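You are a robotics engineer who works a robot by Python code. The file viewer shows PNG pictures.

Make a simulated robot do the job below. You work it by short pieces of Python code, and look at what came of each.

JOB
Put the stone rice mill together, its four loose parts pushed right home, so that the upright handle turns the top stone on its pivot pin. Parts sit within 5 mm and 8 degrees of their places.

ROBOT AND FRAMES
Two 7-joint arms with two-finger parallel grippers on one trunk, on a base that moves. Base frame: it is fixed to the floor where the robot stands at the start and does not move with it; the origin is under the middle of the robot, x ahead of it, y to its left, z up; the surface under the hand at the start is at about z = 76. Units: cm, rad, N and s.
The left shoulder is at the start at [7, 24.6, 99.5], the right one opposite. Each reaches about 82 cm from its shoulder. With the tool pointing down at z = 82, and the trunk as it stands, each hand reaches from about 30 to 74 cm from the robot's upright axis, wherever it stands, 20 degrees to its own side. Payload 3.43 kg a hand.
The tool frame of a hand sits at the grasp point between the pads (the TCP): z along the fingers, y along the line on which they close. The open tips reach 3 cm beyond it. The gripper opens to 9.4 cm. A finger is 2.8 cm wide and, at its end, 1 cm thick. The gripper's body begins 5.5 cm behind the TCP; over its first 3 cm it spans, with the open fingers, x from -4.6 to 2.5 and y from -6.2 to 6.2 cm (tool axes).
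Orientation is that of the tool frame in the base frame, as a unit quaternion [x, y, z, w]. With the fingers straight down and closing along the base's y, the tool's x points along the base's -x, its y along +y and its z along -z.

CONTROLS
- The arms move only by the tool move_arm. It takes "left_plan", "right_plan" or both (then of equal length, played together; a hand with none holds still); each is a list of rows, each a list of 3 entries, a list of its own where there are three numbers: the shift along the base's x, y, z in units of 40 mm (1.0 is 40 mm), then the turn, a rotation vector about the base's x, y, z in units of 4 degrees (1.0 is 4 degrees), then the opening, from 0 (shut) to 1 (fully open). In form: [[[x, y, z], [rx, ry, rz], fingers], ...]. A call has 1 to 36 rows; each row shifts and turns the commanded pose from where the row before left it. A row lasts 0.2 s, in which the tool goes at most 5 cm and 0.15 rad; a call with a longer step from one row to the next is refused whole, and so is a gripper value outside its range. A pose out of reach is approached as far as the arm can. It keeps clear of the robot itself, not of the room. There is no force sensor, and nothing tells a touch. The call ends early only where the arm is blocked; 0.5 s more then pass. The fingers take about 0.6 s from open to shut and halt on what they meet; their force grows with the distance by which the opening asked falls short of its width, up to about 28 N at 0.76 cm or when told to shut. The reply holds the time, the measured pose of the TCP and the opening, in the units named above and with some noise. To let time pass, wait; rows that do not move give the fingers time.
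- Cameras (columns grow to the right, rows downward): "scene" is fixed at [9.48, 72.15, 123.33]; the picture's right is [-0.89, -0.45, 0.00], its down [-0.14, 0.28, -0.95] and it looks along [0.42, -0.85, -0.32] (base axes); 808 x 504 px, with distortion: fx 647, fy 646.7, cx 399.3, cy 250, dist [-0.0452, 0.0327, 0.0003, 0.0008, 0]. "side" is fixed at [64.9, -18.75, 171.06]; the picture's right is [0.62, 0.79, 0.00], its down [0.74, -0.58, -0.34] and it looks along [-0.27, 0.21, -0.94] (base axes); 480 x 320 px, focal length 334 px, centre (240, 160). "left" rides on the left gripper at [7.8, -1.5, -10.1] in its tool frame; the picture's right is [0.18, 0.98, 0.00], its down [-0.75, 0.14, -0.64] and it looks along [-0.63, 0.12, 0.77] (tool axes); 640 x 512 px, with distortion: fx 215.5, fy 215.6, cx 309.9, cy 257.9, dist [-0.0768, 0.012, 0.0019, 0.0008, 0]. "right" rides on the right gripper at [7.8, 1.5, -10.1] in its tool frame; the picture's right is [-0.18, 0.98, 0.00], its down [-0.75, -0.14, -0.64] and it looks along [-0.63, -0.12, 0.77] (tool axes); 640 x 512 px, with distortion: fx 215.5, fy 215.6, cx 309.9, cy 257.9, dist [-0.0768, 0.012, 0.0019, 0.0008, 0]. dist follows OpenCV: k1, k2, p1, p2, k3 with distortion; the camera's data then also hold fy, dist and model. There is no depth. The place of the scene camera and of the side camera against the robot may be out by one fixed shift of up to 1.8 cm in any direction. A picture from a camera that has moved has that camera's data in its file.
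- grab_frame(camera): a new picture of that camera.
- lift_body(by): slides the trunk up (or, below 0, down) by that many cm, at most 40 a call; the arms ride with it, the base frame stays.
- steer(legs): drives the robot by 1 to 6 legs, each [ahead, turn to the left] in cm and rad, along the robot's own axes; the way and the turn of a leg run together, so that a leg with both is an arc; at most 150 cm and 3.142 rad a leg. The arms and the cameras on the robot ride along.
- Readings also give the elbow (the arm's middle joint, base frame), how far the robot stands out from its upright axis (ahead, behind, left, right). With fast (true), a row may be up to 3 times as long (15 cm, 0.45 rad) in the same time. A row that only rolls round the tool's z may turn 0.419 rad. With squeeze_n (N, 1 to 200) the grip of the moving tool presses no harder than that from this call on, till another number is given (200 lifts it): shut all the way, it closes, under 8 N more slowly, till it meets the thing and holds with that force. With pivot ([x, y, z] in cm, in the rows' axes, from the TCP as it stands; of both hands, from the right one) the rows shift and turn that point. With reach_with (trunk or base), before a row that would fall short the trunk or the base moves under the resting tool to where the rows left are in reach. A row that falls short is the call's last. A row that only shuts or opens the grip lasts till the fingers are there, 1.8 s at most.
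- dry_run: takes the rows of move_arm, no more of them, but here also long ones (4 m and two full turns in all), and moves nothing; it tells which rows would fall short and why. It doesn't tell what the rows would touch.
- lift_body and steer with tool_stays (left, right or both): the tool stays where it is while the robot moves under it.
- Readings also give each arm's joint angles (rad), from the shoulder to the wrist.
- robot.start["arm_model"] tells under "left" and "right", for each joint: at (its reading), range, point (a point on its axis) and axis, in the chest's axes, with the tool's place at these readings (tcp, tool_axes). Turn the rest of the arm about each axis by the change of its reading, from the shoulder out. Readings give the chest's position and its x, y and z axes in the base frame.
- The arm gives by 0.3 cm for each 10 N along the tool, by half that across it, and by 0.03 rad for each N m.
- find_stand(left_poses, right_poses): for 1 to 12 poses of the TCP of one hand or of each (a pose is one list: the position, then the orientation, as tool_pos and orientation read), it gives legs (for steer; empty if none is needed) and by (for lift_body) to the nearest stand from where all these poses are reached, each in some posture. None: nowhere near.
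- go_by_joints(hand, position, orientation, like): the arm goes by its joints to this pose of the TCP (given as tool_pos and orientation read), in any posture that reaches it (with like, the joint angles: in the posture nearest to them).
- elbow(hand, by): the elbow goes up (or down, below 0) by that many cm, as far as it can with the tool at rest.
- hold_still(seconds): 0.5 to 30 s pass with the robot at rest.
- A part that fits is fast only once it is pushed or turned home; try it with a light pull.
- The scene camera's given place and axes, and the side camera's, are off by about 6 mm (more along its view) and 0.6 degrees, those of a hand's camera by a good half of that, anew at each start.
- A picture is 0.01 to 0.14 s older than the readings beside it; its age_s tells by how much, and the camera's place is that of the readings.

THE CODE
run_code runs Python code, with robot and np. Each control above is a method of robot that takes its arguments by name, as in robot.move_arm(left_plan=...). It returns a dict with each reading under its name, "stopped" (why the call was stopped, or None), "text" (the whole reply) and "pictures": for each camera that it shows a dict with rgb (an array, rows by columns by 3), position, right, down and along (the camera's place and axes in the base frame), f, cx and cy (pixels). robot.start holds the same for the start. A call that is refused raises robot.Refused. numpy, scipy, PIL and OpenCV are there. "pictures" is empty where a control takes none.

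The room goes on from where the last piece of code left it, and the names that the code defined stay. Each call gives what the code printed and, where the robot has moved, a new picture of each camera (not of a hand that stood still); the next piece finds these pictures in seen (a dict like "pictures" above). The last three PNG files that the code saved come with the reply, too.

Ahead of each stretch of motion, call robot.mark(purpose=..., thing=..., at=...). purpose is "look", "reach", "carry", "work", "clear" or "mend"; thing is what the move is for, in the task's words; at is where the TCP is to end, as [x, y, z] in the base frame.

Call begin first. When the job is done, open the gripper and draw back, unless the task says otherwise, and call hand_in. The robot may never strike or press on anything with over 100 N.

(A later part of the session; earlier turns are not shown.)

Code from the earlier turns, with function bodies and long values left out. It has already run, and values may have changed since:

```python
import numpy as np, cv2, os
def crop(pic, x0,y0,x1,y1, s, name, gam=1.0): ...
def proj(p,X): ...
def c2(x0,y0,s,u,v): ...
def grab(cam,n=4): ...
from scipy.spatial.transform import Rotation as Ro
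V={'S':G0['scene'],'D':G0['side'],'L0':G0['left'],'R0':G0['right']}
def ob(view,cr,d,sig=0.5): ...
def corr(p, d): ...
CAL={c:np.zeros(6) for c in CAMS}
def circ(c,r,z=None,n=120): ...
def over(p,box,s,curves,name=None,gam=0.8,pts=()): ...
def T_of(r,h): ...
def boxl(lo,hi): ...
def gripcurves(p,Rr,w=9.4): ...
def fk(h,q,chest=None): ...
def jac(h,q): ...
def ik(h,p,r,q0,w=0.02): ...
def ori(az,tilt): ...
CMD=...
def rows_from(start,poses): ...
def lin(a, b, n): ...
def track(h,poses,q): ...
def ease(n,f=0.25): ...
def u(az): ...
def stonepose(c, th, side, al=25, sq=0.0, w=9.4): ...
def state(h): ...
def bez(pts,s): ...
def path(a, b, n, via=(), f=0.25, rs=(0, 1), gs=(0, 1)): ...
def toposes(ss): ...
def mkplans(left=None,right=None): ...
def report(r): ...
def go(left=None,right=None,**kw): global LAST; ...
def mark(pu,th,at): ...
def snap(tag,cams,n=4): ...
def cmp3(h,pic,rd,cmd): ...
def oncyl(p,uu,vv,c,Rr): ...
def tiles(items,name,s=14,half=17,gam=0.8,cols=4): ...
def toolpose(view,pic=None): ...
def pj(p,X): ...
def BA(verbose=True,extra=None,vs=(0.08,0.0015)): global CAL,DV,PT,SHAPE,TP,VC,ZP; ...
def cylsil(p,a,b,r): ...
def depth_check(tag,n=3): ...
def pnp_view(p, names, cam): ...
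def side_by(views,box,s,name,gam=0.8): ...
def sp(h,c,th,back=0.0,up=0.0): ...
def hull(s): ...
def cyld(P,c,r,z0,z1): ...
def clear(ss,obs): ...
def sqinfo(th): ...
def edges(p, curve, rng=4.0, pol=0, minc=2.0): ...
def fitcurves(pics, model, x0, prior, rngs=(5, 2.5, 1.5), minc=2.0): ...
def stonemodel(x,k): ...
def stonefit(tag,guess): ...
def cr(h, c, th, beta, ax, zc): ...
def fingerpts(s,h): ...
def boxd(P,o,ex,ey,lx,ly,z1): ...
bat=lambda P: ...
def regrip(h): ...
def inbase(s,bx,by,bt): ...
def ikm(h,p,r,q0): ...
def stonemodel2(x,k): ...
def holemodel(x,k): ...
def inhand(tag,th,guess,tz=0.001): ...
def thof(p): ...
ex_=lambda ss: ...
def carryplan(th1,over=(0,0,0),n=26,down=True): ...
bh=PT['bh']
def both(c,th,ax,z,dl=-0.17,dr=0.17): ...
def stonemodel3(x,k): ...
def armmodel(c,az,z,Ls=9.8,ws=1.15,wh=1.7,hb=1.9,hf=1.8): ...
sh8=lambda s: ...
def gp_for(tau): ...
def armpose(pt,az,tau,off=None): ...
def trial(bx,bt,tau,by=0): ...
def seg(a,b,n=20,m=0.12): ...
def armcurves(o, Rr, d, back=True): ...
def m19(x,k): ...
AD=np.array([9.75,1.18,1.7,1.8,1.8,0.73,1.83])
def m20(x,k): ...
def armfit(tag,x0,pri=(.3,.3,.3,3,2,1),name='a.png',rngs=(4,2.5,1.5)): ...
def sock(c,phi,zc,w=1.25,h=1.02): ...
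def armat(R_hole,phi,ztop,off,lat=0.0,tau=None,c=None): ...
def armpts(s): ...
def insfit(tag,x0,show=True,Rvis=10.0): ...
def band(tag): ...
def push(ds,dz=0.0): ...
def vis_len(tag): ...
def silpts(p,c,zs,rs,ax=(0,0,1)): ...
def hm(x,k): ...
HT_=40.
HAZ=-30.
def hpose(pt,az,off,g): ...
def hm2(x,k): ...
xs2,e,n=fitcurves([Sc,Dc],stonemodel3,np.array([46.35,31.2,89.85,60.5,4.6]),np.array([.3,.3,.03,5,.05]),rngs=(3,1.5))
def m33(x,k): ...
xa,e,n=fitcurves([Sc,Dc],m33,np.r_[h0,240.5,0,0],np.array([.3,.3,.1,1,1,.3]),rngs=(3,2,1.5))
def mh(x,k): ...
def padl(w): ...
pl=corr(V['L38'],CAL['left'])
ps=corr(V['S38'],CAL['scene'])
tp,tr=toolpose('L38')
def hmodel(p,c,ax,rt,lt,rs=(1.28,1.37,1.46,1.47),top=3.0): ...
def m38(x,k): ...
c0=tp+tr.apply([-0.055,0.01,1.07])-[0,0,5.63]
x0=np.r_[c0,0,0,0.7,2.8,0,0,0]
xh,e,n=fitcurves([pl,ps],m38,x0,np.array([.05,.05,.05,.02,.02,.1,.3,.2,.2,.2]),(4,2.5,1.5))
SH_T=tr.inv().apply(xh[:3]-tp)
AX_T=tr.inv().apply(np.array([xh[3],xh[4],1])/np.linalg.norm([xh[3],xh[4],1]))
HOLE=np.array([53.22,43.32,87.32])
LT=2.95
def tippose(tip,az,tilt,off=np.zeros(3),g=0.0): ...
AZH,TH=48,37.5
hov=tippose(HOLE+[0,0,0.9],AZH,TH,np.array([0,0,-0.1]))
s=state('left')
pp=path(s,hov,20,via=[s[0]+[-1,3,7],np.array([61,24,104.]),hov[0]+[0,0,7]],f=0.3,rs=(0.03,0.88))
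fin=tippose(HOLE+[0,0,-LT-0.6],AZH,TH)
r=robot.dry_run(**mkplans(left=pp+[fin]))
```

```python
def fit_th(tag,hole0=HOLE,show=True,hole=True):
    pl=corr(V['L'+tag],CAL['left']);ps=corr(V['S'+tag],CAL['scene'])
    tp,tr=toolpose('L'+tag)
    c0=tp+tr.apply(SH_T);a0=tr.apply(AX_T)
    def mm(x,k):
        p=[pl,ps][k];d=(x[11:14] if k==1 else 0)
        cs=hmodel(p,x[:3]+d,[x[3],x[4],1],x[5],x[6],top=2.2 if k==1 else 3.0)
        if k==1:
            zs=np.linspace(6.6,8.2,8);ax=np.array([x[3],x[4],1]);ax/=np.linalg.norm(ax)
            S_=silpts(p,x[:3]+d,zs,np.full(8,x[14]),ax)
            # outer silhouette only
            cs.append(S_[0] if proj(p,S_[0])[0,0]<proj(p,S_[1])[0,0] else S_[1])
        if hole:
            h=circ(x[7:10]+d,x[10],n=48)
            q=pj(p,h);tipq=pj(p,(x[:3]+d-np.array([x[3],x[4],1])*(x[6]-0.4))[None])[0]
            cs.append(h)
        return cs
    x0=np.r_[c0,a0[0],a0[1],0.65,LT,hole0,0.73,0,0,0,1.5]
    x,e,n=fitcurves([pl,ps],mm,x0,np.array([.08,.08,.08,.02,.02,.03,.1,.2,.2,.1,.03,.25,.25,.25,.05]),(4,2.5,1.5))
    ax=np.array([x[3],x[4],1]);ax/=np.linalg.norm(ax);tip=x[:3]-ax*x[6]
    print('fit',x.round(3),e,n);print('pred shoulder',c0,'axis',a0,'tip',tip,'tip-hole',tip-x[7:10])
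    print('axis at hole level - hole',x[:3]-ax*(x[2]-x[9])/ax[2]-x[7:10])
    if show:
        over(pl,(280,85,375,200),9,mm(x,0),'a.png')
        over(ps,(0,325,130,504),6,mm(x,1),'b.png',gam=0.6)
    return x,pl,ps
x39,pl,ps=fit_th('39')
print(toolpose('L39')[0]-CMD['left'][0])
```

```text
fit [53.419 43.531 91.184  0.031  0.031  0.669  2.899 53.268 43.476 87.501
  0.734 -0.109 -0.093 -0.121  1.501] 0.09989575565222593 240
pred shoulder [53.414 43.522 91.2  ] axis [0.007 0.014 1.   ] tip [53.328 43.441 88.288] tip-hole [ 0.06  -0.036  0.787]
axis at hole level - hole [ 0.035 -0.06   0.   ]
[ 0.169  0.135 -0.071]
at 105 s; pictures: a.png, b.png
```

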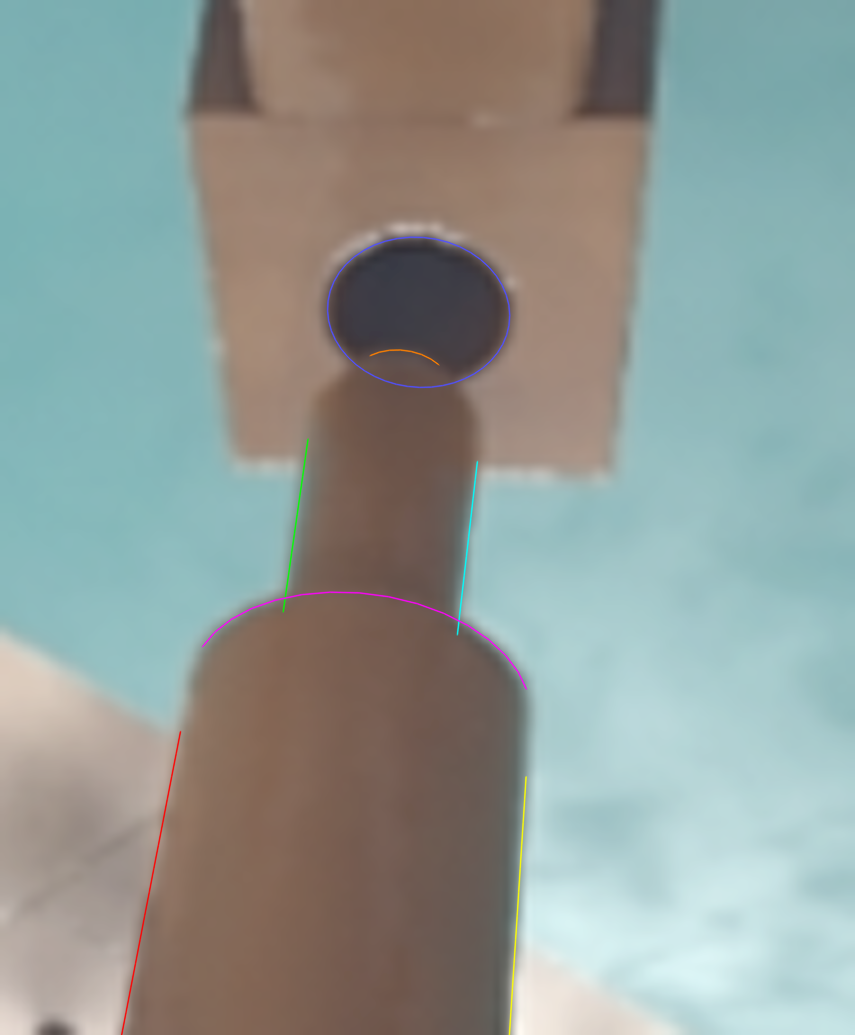

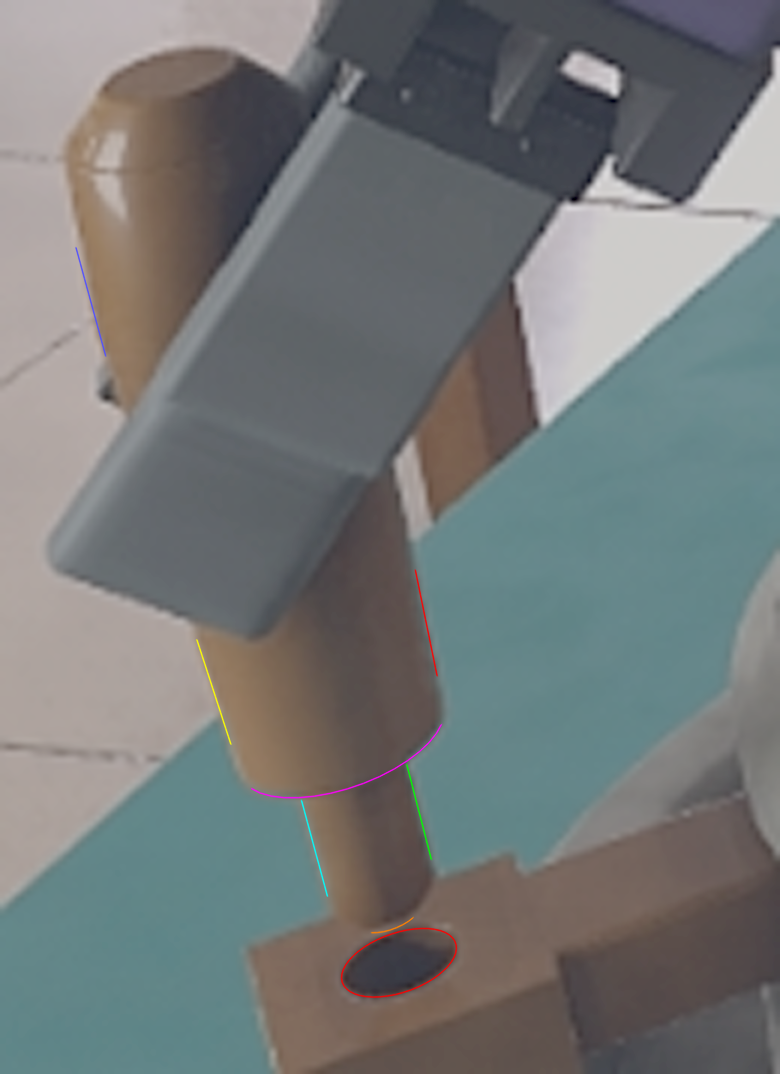

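```python
AXH=np.array([0.02,0.028,1.0])
s=state('left');P39=s[0].copy()
c_=np.array([-0.04,0.06,0])
go(left=[(P39+c_-AXH*d,s[1],s[2],0.0) for d in (0.3,0.8,1.3,1.8)])
snap('40',['left','scene'],5)
x40,pl,ps=fit_th('40',x39[7:10],hole=False)
print(toolpose('L40')[0]-CMD['left'][0])
```

```text
t 106.2 stopped None chest [-0.0, -0.01, 99.56]
left [52.86 42.96 95.74] err [-0.01 -0.08 -0.12] rot [-0.11  0.07 -0.07] w 3.38 q [2.936, 0.75, 0.162, 1.913, -1.164, -1.278, 1.848] elb [14.28, 44.13, 120.07]
right [ 38.01 -27.98  97.78] err [ 0.01  0.02 -0.22] rot [ 0.1   0.01 -0.28] w 9.42 q [2.738, 1.412, 0.789, 2.04, -0.161, -1.96, 2.71] elb [11.6, -52.94, 104.87]
fit [53.048 43.382 89.308  0.022  0.025  0.679  2.784 53.268 43.476 87.501
  0.73  -0.24   0.24   0.236  1.489] 0.11560929507655979 141
pred shoulder [53.026 43.357 89.317] axis [0.004 0.016 1.   ] tip [52.985 43.313 86.526] tip-hole [-0.283 -0.164 -0.975]
axis at hole level - hole [-0.261 -0.139  0.   ]
[-0.16  -0.025 -0.153]
at 106 s; pictures: scene, left, side, a.png, b.png
```

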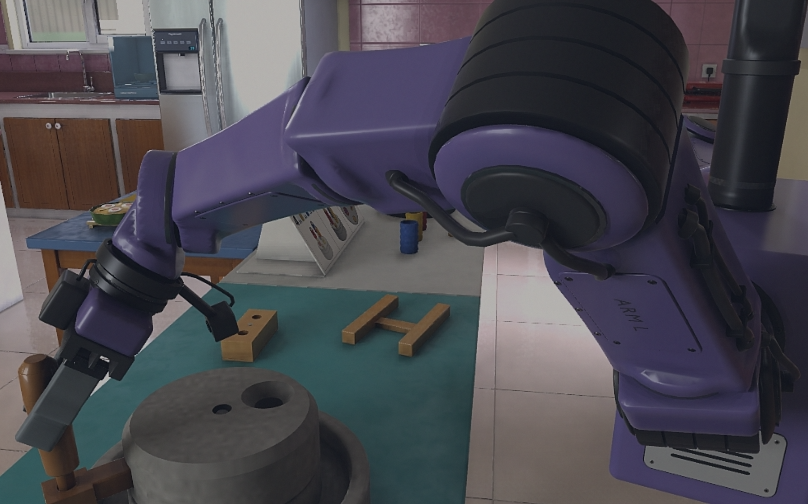

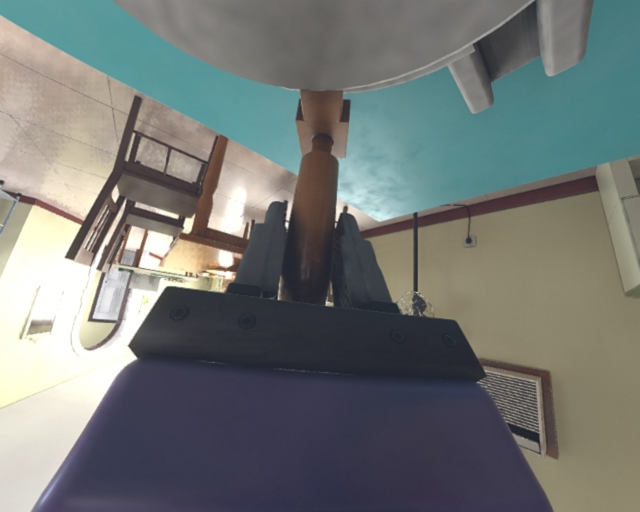

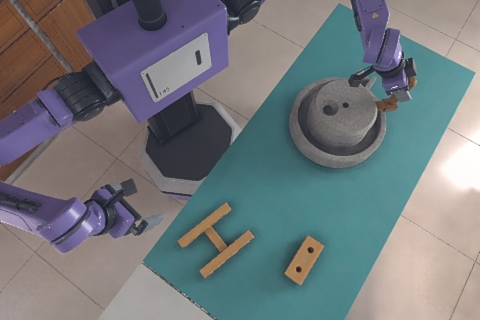

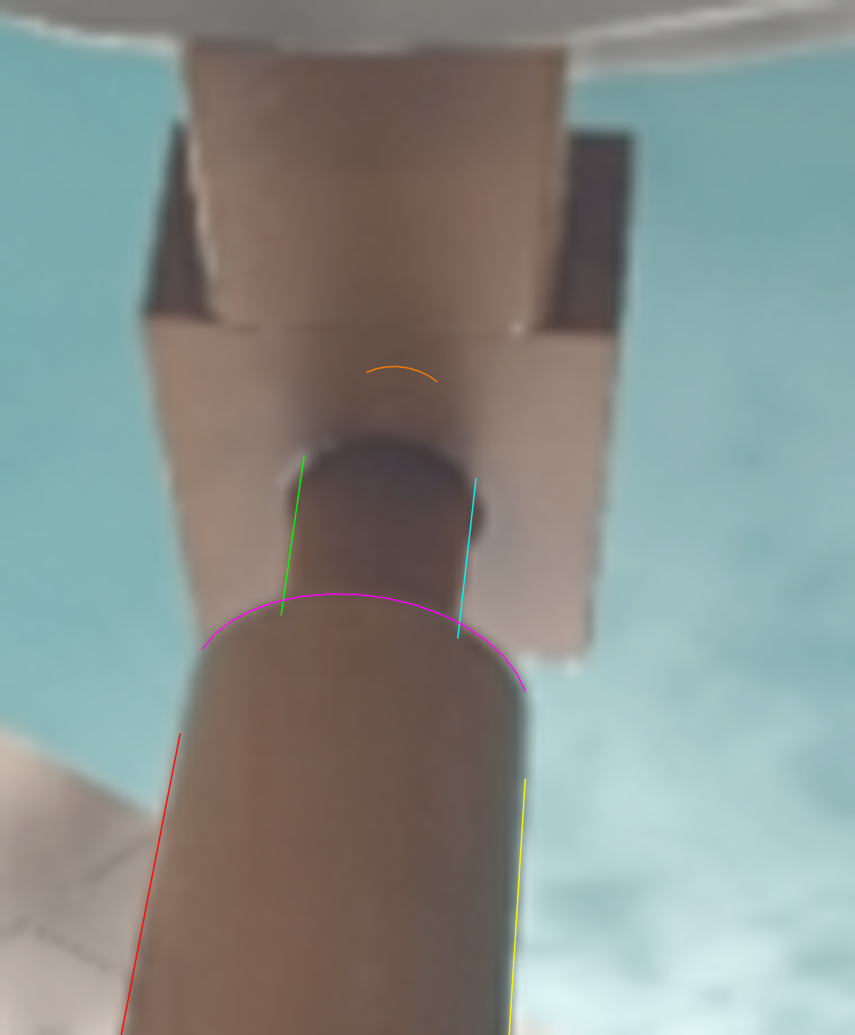

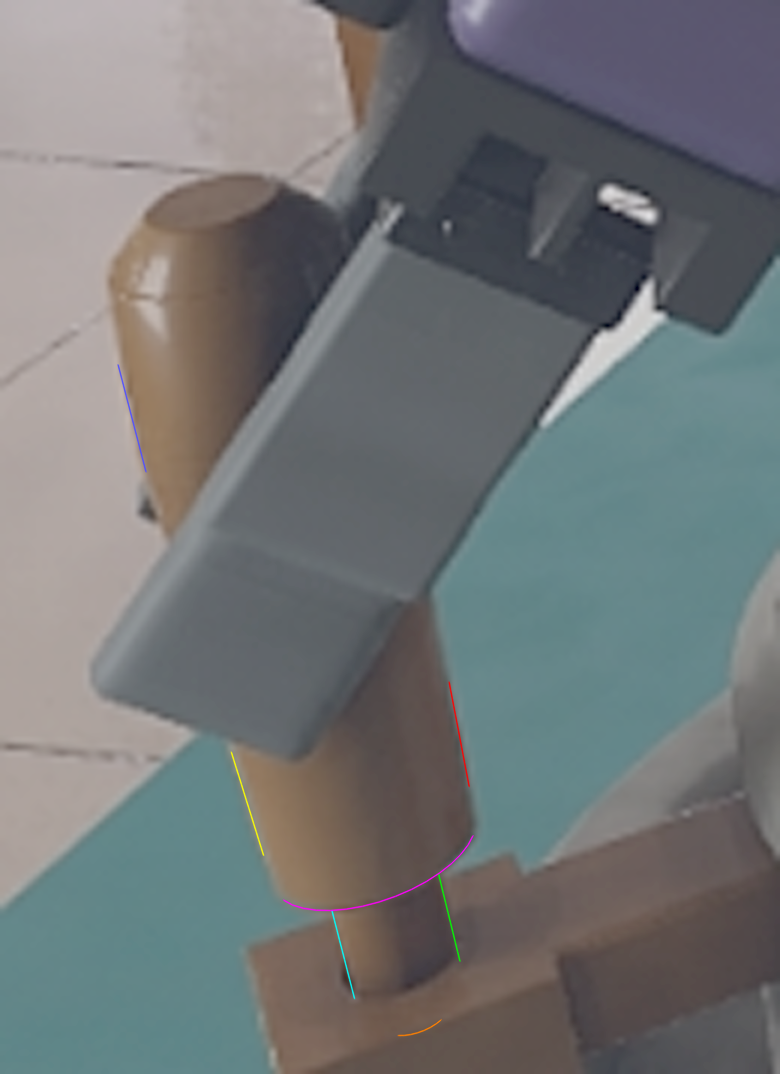

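```python
s=state('left')
c_=np.array([0.0,0.09,0])
mark('work','upright handle',P39+c_-AXH*4.1)
go(left=[(P39+c_-AXH*d,s[1],s[2],0.0) for d in (2.3,2.9,3.4,3.75,4.0,4.15)])
snap('41',['left','scene','side'],5)
cmp3('left',V['L41'],LAST,CMD['left'][0])
side_by(['S39','S41'],(0,400,150,504),5,'a.png',0.6)
side_by(['L40','L41'],(270,70,380,230),6,'b.png',0.8)
```

```text
t 107.7 stopped None chest [-0.13, -0.08, 99.51]
left [52.65 42.93 93.95] err [-0.22 -0.08  0.44] rot [ 0.17 -0.48 -0.16] w 3.38 q [2.916, 0.75, 0.138, 1.943, -1.227, -1.23, 1.887] elb [14.49, 44.15, 119.94]
right [ 37.94 -28.03  97.79] err [-0.06 -0.03 -0.21] rot [ 0.02  0.04 -0.1 ] w 9.42 q [2.738, 1.412, 0.789, 2.04, -0.162, -1.958, 2.71] elb [11.6, -52.94, 104.87]
left read-cmd [-0.22 -0.08  0.44] cam-cmd [-0.26  0.04  0.4 ] fk-cmd [-0.22 -0.05  0.38] fkrot [ 0.04  0.1  -0.01]
at 108 s; pictures: scene, left, side, a.png, b.png
```

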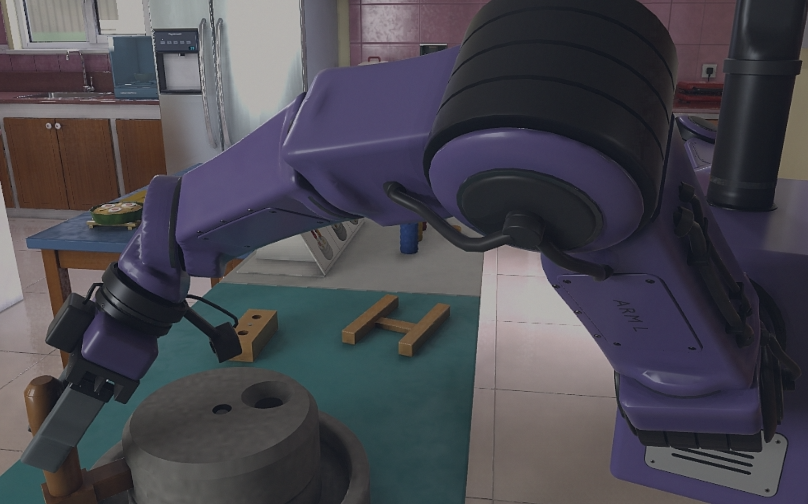

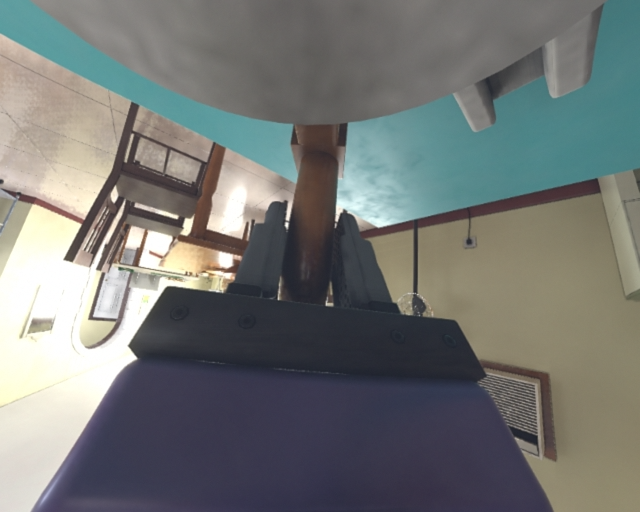

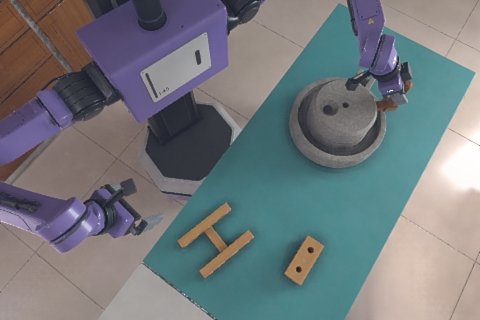

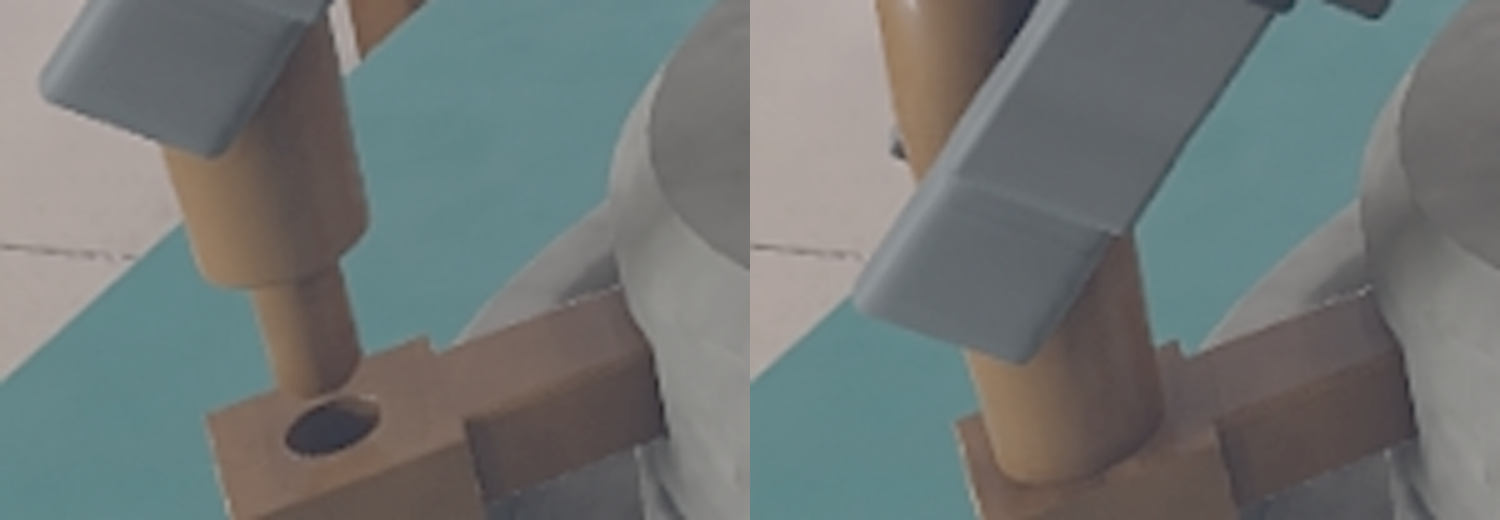

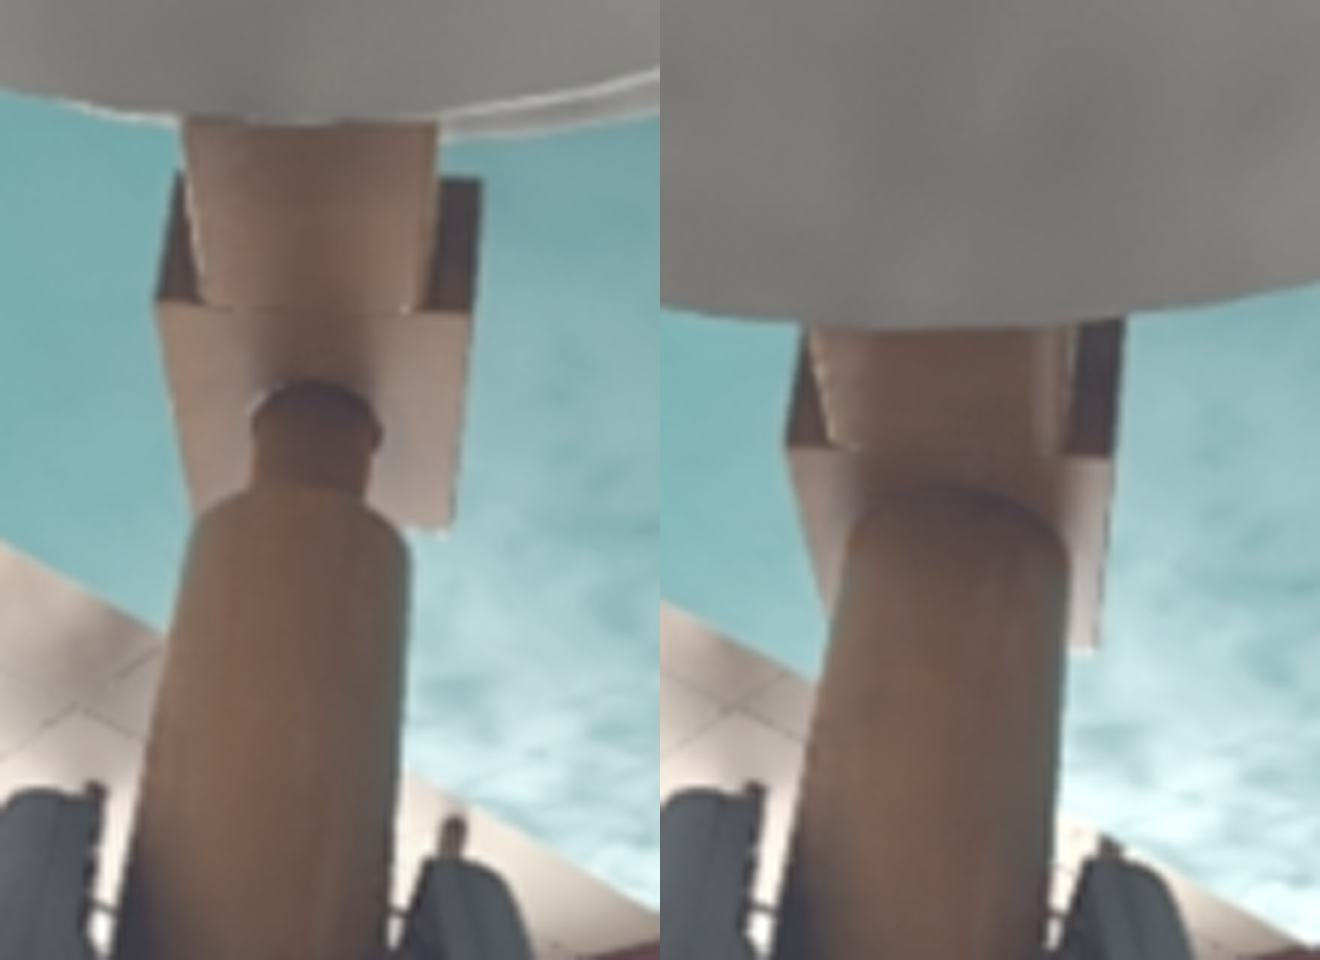

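```python
PIN=np.array([46.47,31.41,0])
s=state('left')
p0=P39+c_-AXH*3.80
g0=p0+ori(AZH,TH).apply(SH_T)   # commanded shoulder point
print('cmd shoulder',g0,'R',np.hypot(*(g0-PIN)[:2]),'hole R',np.hypot(*(HOLE-PIN)[:2]),'phi',np.degrees(np.arctan2(*(g0-PIN)[1::-1])))
R0=np.hypot(*(g0-PIN)[:2]);ph0=np.degrees(np.arctan2(*(g0-PIN)[1::-1]))
def turnpose(f,dphi=-28,az1=36):
    ph=ph0+dphi*f;az=AZH+(az1-AZH)*f;Rr=R0-0.08*min(1,f*4)
    sh=np.array([PIN[0]+Rr*np.cos(np.radians(ph)),PIN[1]+Rr*np.sin(np.radians(ph)),g0[2]])
    return (sh-ori(az,TH).apply(SH_T),az,TH,0.0)
tp_=[turnpose(0)]+[turnpose(f) for f in ease(11,0.35)]
for q in tp_: print(q[0].round(2),round(q[1],1),round(cyld(hull(q),[46.4,31.3],9,80,89.9),1))
print(robot.dry_run(**mkplans(left=tp_))['text'])
print(xa,xs2,bh)
```

```text
cmd shoulder [53.165 43.353 87.47 ] R 13.691929737354766 hole R 13.689799121973996 phi 60.724909838641736
[52.87 43.02 93.86] 48 4.3
[52.98 42.95 93.86] 47.8 4.3
[53.28 42.76 93.86] 47.1 4.3
[53.77 42.41 93.86] 46.0 4.3
[54.43 41.9  93.86] 44.5 4.4
[55.14 41.32 93.86] 42.8 4.4
[55.81 40.7  93.86] 41.2 4.4
[56.43 40.02 93.86] 39.5 4.4
[56.95 39.38 93.86] 38.0 4.4
[57.3  38.9  93.86] 36.9 4.4
[57.5  38.6  93.86] 36.2 4.4
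[57.57 38.5  93.86] 36.0 4.4
every row is in reach
[ 53.224  43.315  87.318 239.693  -1.812  -0.37 ] [46.36  31.282 89.855 61.58   4.605] [46.465 31.406 83.857]
at 108 s; pictures: scene, side
```

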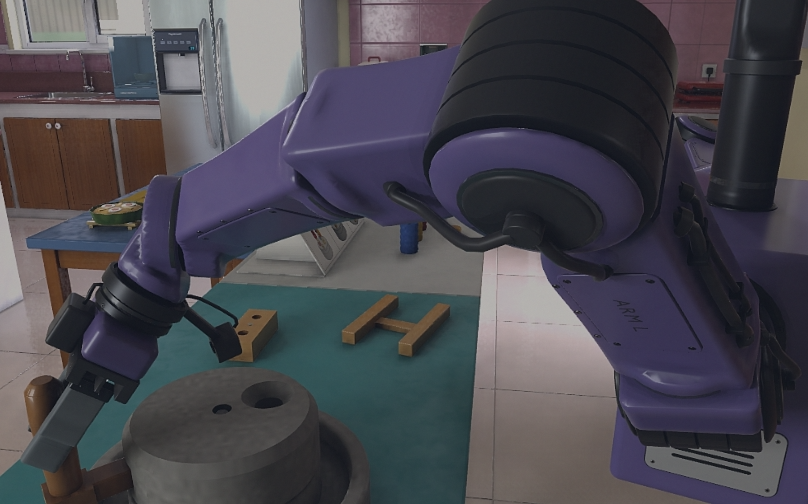

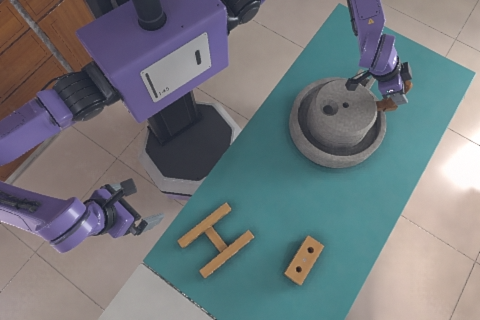

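```python
mark('work','upright handle turns the top stone',tp_[-1][0])
r=go(left=tp_[:4])
lag=np.array(r['left_tool_pos'])-CMD['left'][0]
print('lag',lag)
if np.hypot(*lag[:2])<0.6 and not r['stopped']:
    go(left=tp_[4:])
snap('42',['left','scene','side'],5)
cmp3('left',V['L42'],LAST,CMD['left'][0])
side_by(['S41','S42'],(0,330,340,504),2.5,'a.png',0.6)
crop(V['L42'],230,60,410,260,5,'b.png',0.8)
side_by(['D41','D42'],(280,55,430,180),5,'c.png',0.9)
```

```text
t 109.1 stopped None chest [-0.09, 0.0, 99.37]
left [53.41 42.62 94.04] err [-0.36  0.21  0.18] rot [0.57 0.24 0.03] w 3.37 q [2.885, 0.749, 0.173, 1.916, -1.213, -1.237, 1.848] elb [15.07, 43.84, 119.47]
right [ 37.84 -27.92  97.82] err [-0.16  0.08 -0.18] rot [ 0.1  -0.03 -0.12] w 9.42 q [2.738, 1.412, 0.789, 2.039, -0.159, -1.96, 2.712] elb [11.64, -52.82, 104.68]
lag [-0.355  0.209  0.182]
t 111.2 stopped None chest [0.02, 0.15, 99.54]
left [57.28 38.71 94.1 ] err [-0.29  0.21  0.24] rot [ 1.22 -0.04  0.08] w 3.41 q [2.745, 0.717, 0.311, 1.836, -1.237, -1.162, 1.717] elb [18.04, 43.03, 119.16]
right [ 37.86 -28.02  97.97] err [-0.14 -0.02 -0.03] rot [ 0.2  -0.08 -0.22] w 9.42 q [2.738, 1.414, 0.789, 2.04, -0.161, -1.96, 2.712] elb [11.45, -52.72, 104.97]
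left read-cmd [-0.29  0.21  0.24] cam-cmd [-0.13  0.23  0.16] fk-cmd [-0.1   0.25  0.22] fkrot [0.01 0.12 0.03]
at 111 s; pictures: scene, left, side, a.png, b.png, c.png
```

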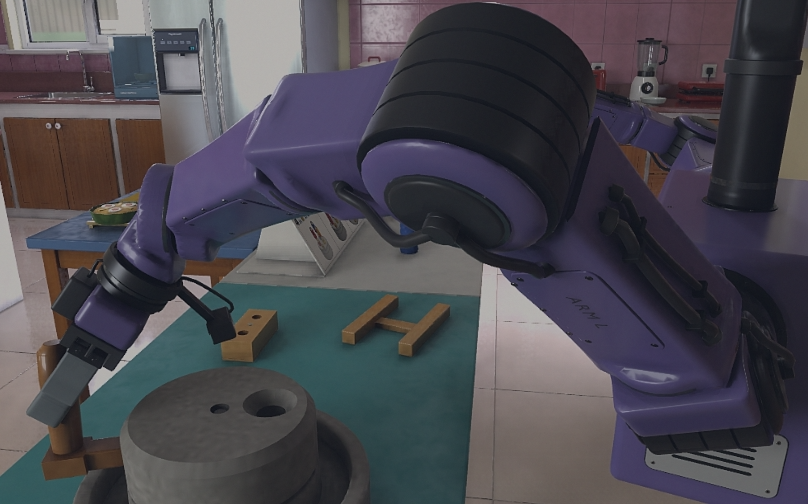

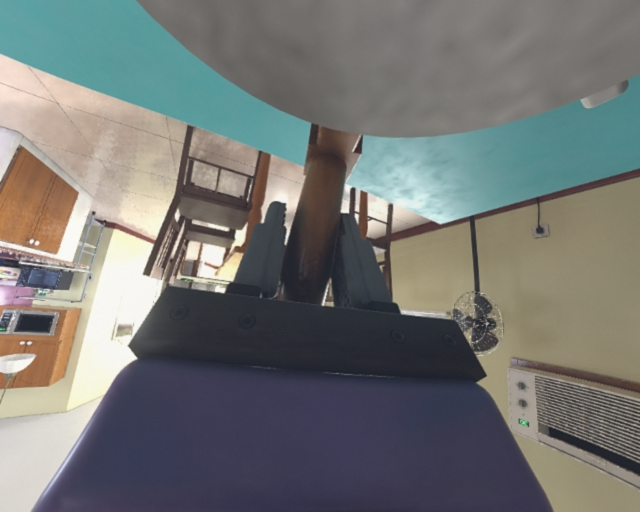

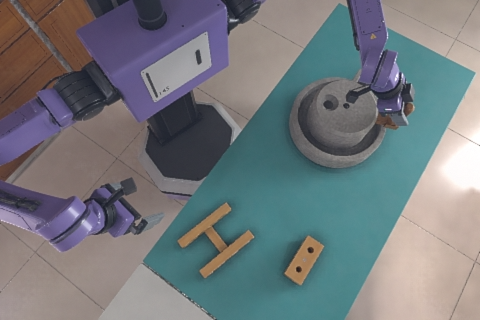

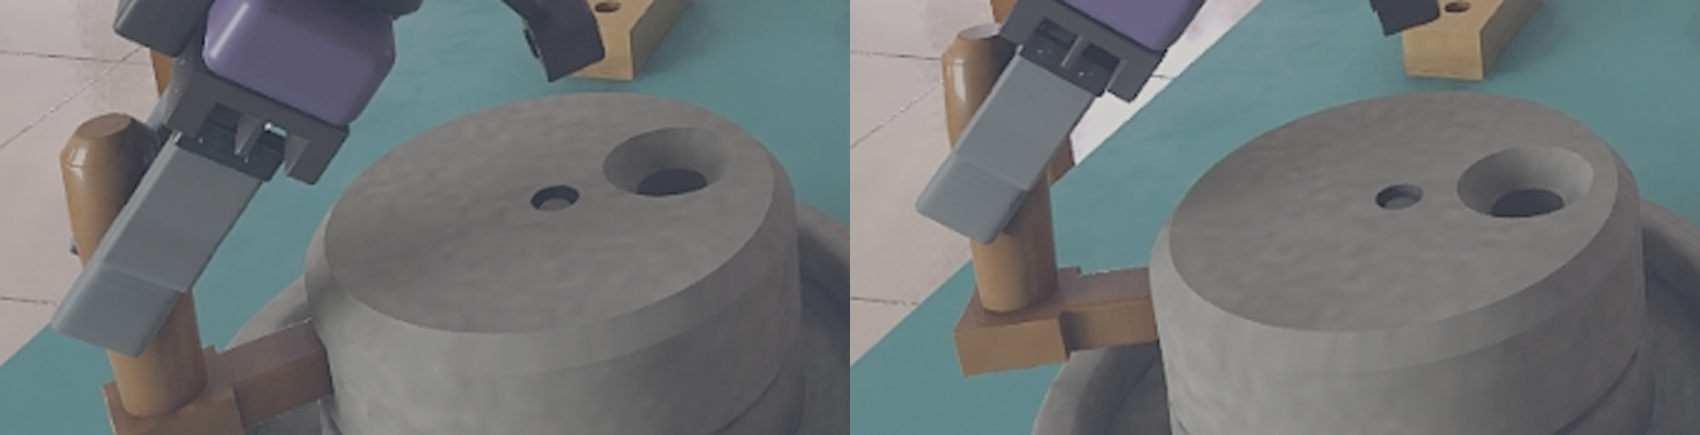

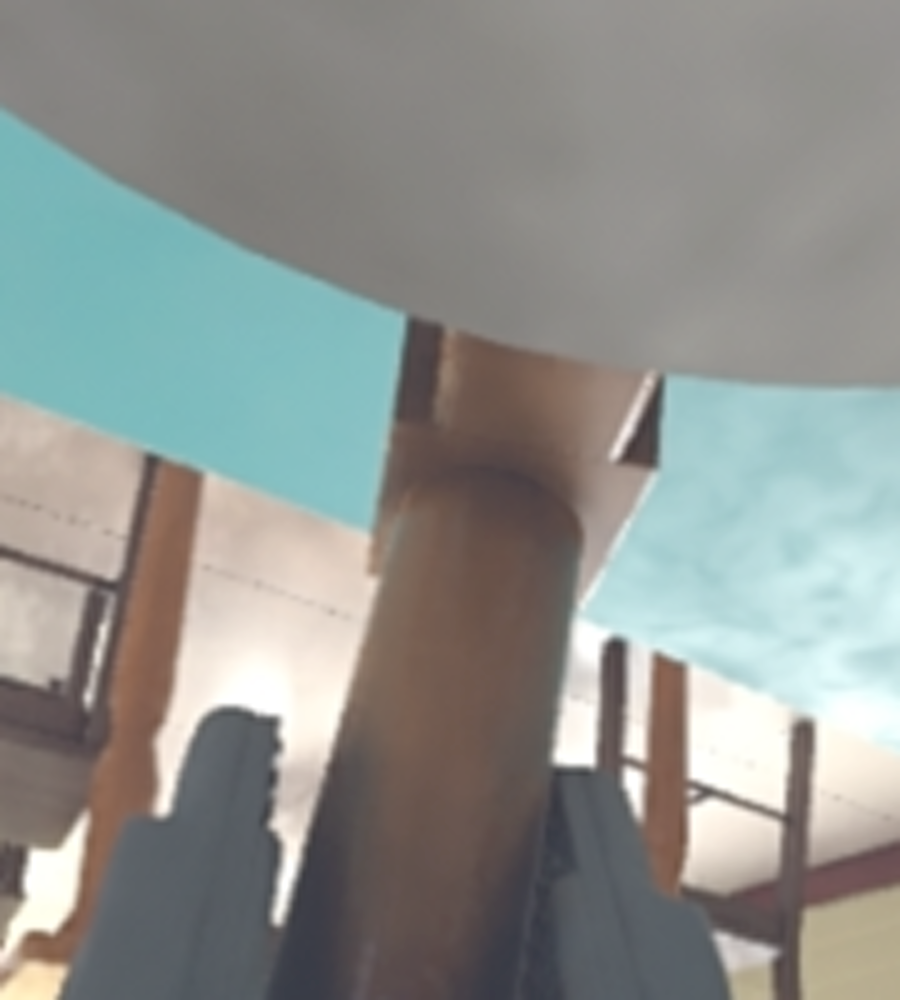

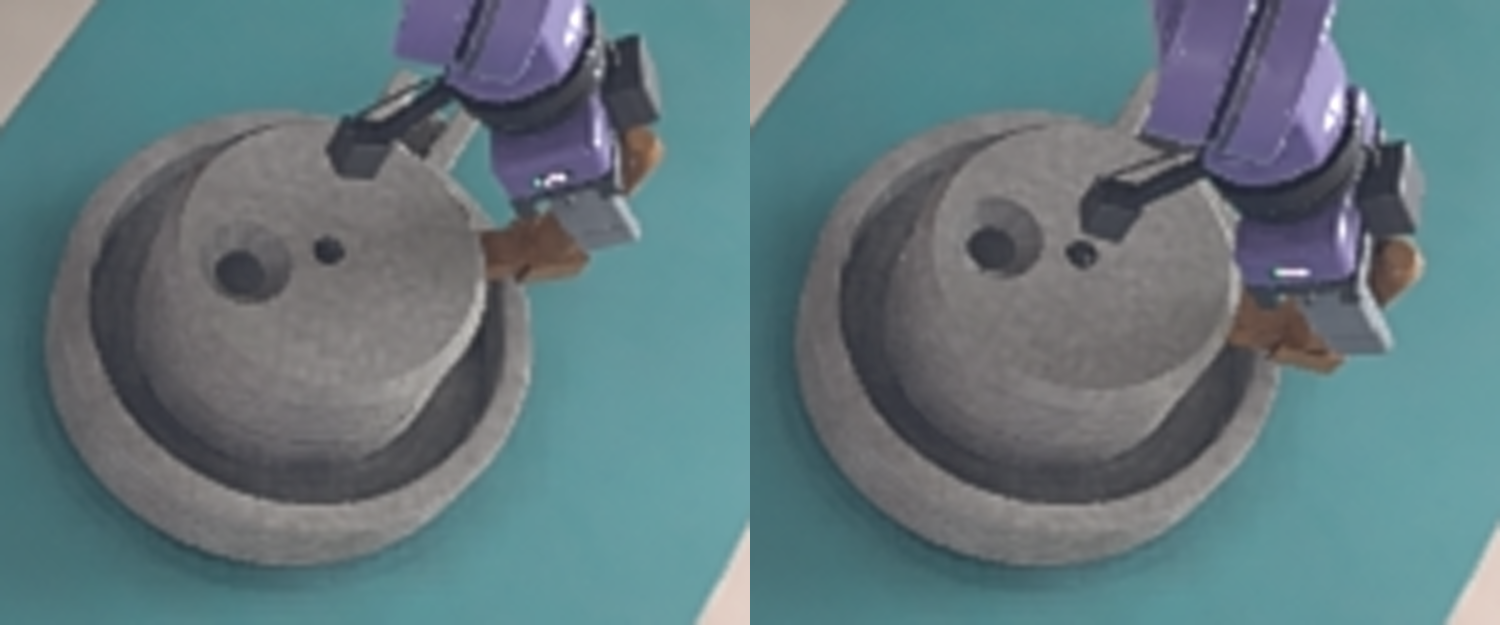

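```python
print(AD)
def meas(tag,phi,useL=True,show=True,hx0=None):
    ps=corr(V['S'+tag],CAL['scene']);pd=corr(V['D'+tag],CAL['side'])
    pics=[ps,pd]
    x0=np.array([46.45,31.35,89.855,phi,4.605])
    xs,e,n=fitcurves(pics,stonemodel3,x0,np.array([.3,.3,.03,5,.03]),(5,3,1.5))
    print('stone',xs.round(2),round(e,3),n,'off bed',(xs[:2]-bh[:2]).round(2))
    return xs,ps,pd
xs41,ps41,pd41=meas('41',61)
xs42,ps,pd=meas('42',37)
over(ps,(100,350,340,504),4,stonemodel3(xs42,0),'a.png',gam=0.6)
crop(ps,20,330,140,500,7,'b.png',0.55)
```

```text
[9.75 1.18 1.7  1.8  1.8  0.73 1.83]
stone [46.37 31.27 89.85 61.4   4.6 ] 0.141 823 off bed [-0.1  -0.14]
stone [46.62 31.28 89.85 39.43  4.6 ] 0.131 829 off bed [ 0.15 -0.13]
at 111 s; pictures: a.png, b.png
```

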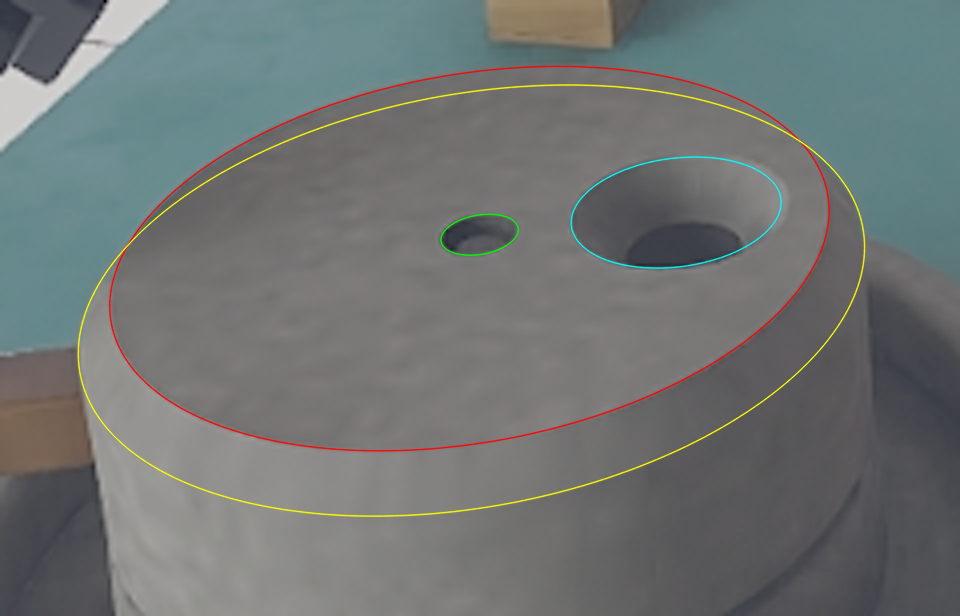

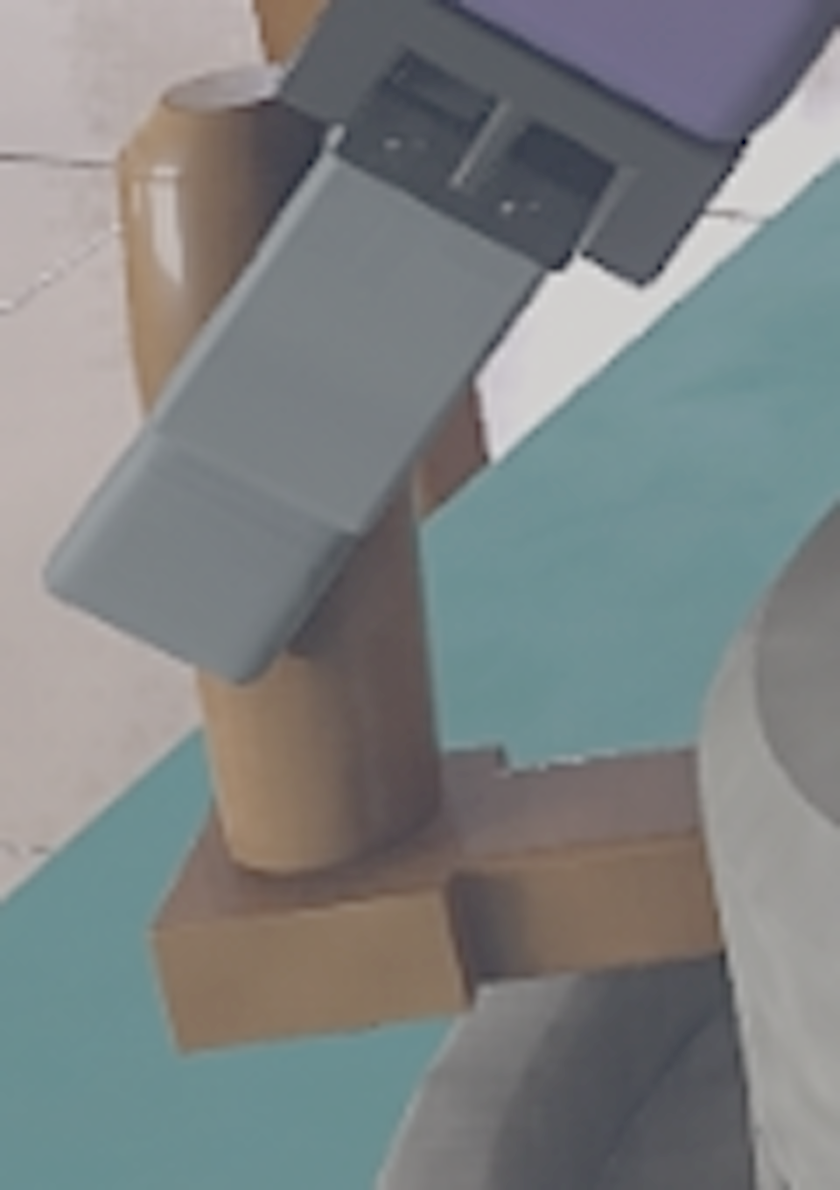

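```python
def armR(x): return Ro.from_euler('z',x[0],degrees=True)*Ro.from_euler('yx',x[1:3],degrees=True)
def armS(o,Rr,p,handle=True):
    Ls,ws,wh,hb,hf,rh,H=AD
    cam=Rr.inv().apply(p['position']-o);sg=np.sign(cam[1])
    L2=4.3
    c=[seg((hf+.3,sg*ws,0),(L2,sg*ws,0),14),seg((hf+.5,-sg*ws,0),(L2-.8,-sg*ws,0),10),seg((hf+.5,sg*ws,-H),(L2,sg*ws,-H),14),
       seg((-hb,sg*wh,0),(hf,sg*wh,0),16),seg((-hb,sg*wh,-H),(hf,sg*wh,-H),16),seg((-hb,sg*wh,0),(-hb,sg*wh,-H),10,.15),seg((hf,sg*wh,0),(hf,sg*wh,-H),10,.15),
       seg((-hb,sg*wh,0),(-hb,-sg*wh*0.5,0),12)]
    return [o+Rr.apply(k) for k in c]
def armL(o,Rr,p):
    Ls,ws,wh,hb,hf,rh,H=AD
    c=[seg((hf+.1,s_*ws,0),(hf+1.6,s_*ws,0),8) for s_ in(1,-1)]+[seg((hf,s_*wh,0),(-0.4,s_*wh,0),10) for s_ in(1,-1)]+[seg((hf,s_*wh,0),(hf,s_*wh,-1.0),6,.15) for s_ in(1,-1)]
    return [o+Rr.apply(k) for k in c]
def fit_ah(tag,xa0,ha0,useL=True,show=True,box=(20,330,140,500)):
    ps=corr(V['S'+tag],CAL['scene']);pics=[ps]
    if useL: pics.append(corr(V['L'+tag],CAL['left']))
    def mm(x,k):
        p=pics[k];d=x[11:14] if k==1 else 0
        o=x[:3]+d;Rr=armR(x[3:6]);sh=o+x[8:11];ax=np.array([x[6],x[7],1]);ax/=np.linalg.norm(ax)
        cs=armS(o,Rr,p) if k==0 else armL(o,Rr,p)
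        h=hmodel(p,sh,ax,0.66,2.9,top=2.4 if k==0 else 3.5);cs+=[h[0],h[1],h[4]]
        if k==0:
            S_=silpts(p,sh,np.linspace(6.6,8.2,8),np.full(8,1.495),ax);cs.append(S_[0] if proj(p,S_[0])[0,0]<proj(p,S_[1])[0,0] else S_[1])
            e1=np.cross(ax,[1,0,0]);e1/=np.linalg.norm(e1);e2=np.cross(ax,e1);t=np.linspace(0,2*np.pi,30)
            cs.append(sh+ax*HLEN+HRT*(np.cos(t)[:,None]*e1+np.sin(t)[:,None]*e2))
        return cs
    x0=np.r_[xa0,ha0,0,0,0,0,0,0]
    x,e,n=fitcurves(pics,mm,x0,np.array([.3,.3,.15,3,2,5,.1,.1,.05,.05,.05,.25,.25,.25]),(5,3,1.5))
    print('arm',x[:6].round(2),'handle ax',x[6:8].round(3),'sh-hole',x[8:11].round(2),'Loff',x[11:].round(2),round(e,3),n)
    if show:
        over(ps,box,7,mm(x,0),'a.png',gam=0.55)
        if useL: over(pics[1],(280,100,380,230),8,mm(x,1),'b.png')
    return x
HLEN,HRT=10.05,0.9
ph=37.5
x42=fit_ah('42',np.r_[xs42[:2]+13.8*u(ph)[:2],87.32,ph+180,-1.8,-5],[0.09*np.sin(np.radians(ph)),-0.09*np.cos(np.radians(ph))])
def rep(x,xs):
    d=x[:2]-xs[:2];phs=xs[3]-0.9
    rad=u(phs)[:2];tan=u(phs+90)[:2]
    Rr=armR(x[3:6]);up=Rr.apply([0,0,1]);ax=np.array([x[6],x[7],1]);ax/=np.linalg.norm(ax)
    print('hole radial %.2f tang %.2f z %.2f'%(d@rad,d@tan,x[2]),'arm yaw vs socket %.1f'%(x[3]-180-phs),'arm up lean rad/tan deg',np.degrees([up[:2]@rad,up[:2]@tan]).round(1),'handle lean rad/tan',np.degrees([ax[:2]@rad,ax[:2]@tan]).round(1))
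rep(x42,xs42)
rep(np.r_[xa,0,0],xs2)
```

```text
arm [ 57.88  39.65  87.04 217.19  -2.66  -3.43] handle ax [ 0.064 -0.083] sh-hole [-0.04 -0.07 -0.1 ] Loff [-0.16  0.4   0.13] 0.144 211
hole radial 14.02 tang -0.47 z 87.04 arm yaw vs socket -1.3 arm up lean rad/tan deg [ 2.6 -3.5] handle lean rad/tan [-0.1 -6. ]
hole radial 13.85 tang -0.09 z 87.32 arm yaw vs socket -1.0 arm up lean rad/tan deg [ 1.8 -0.4] handle lean rad/tan [0. 0.]
at 111 s; pictures: a.png, b.png
```

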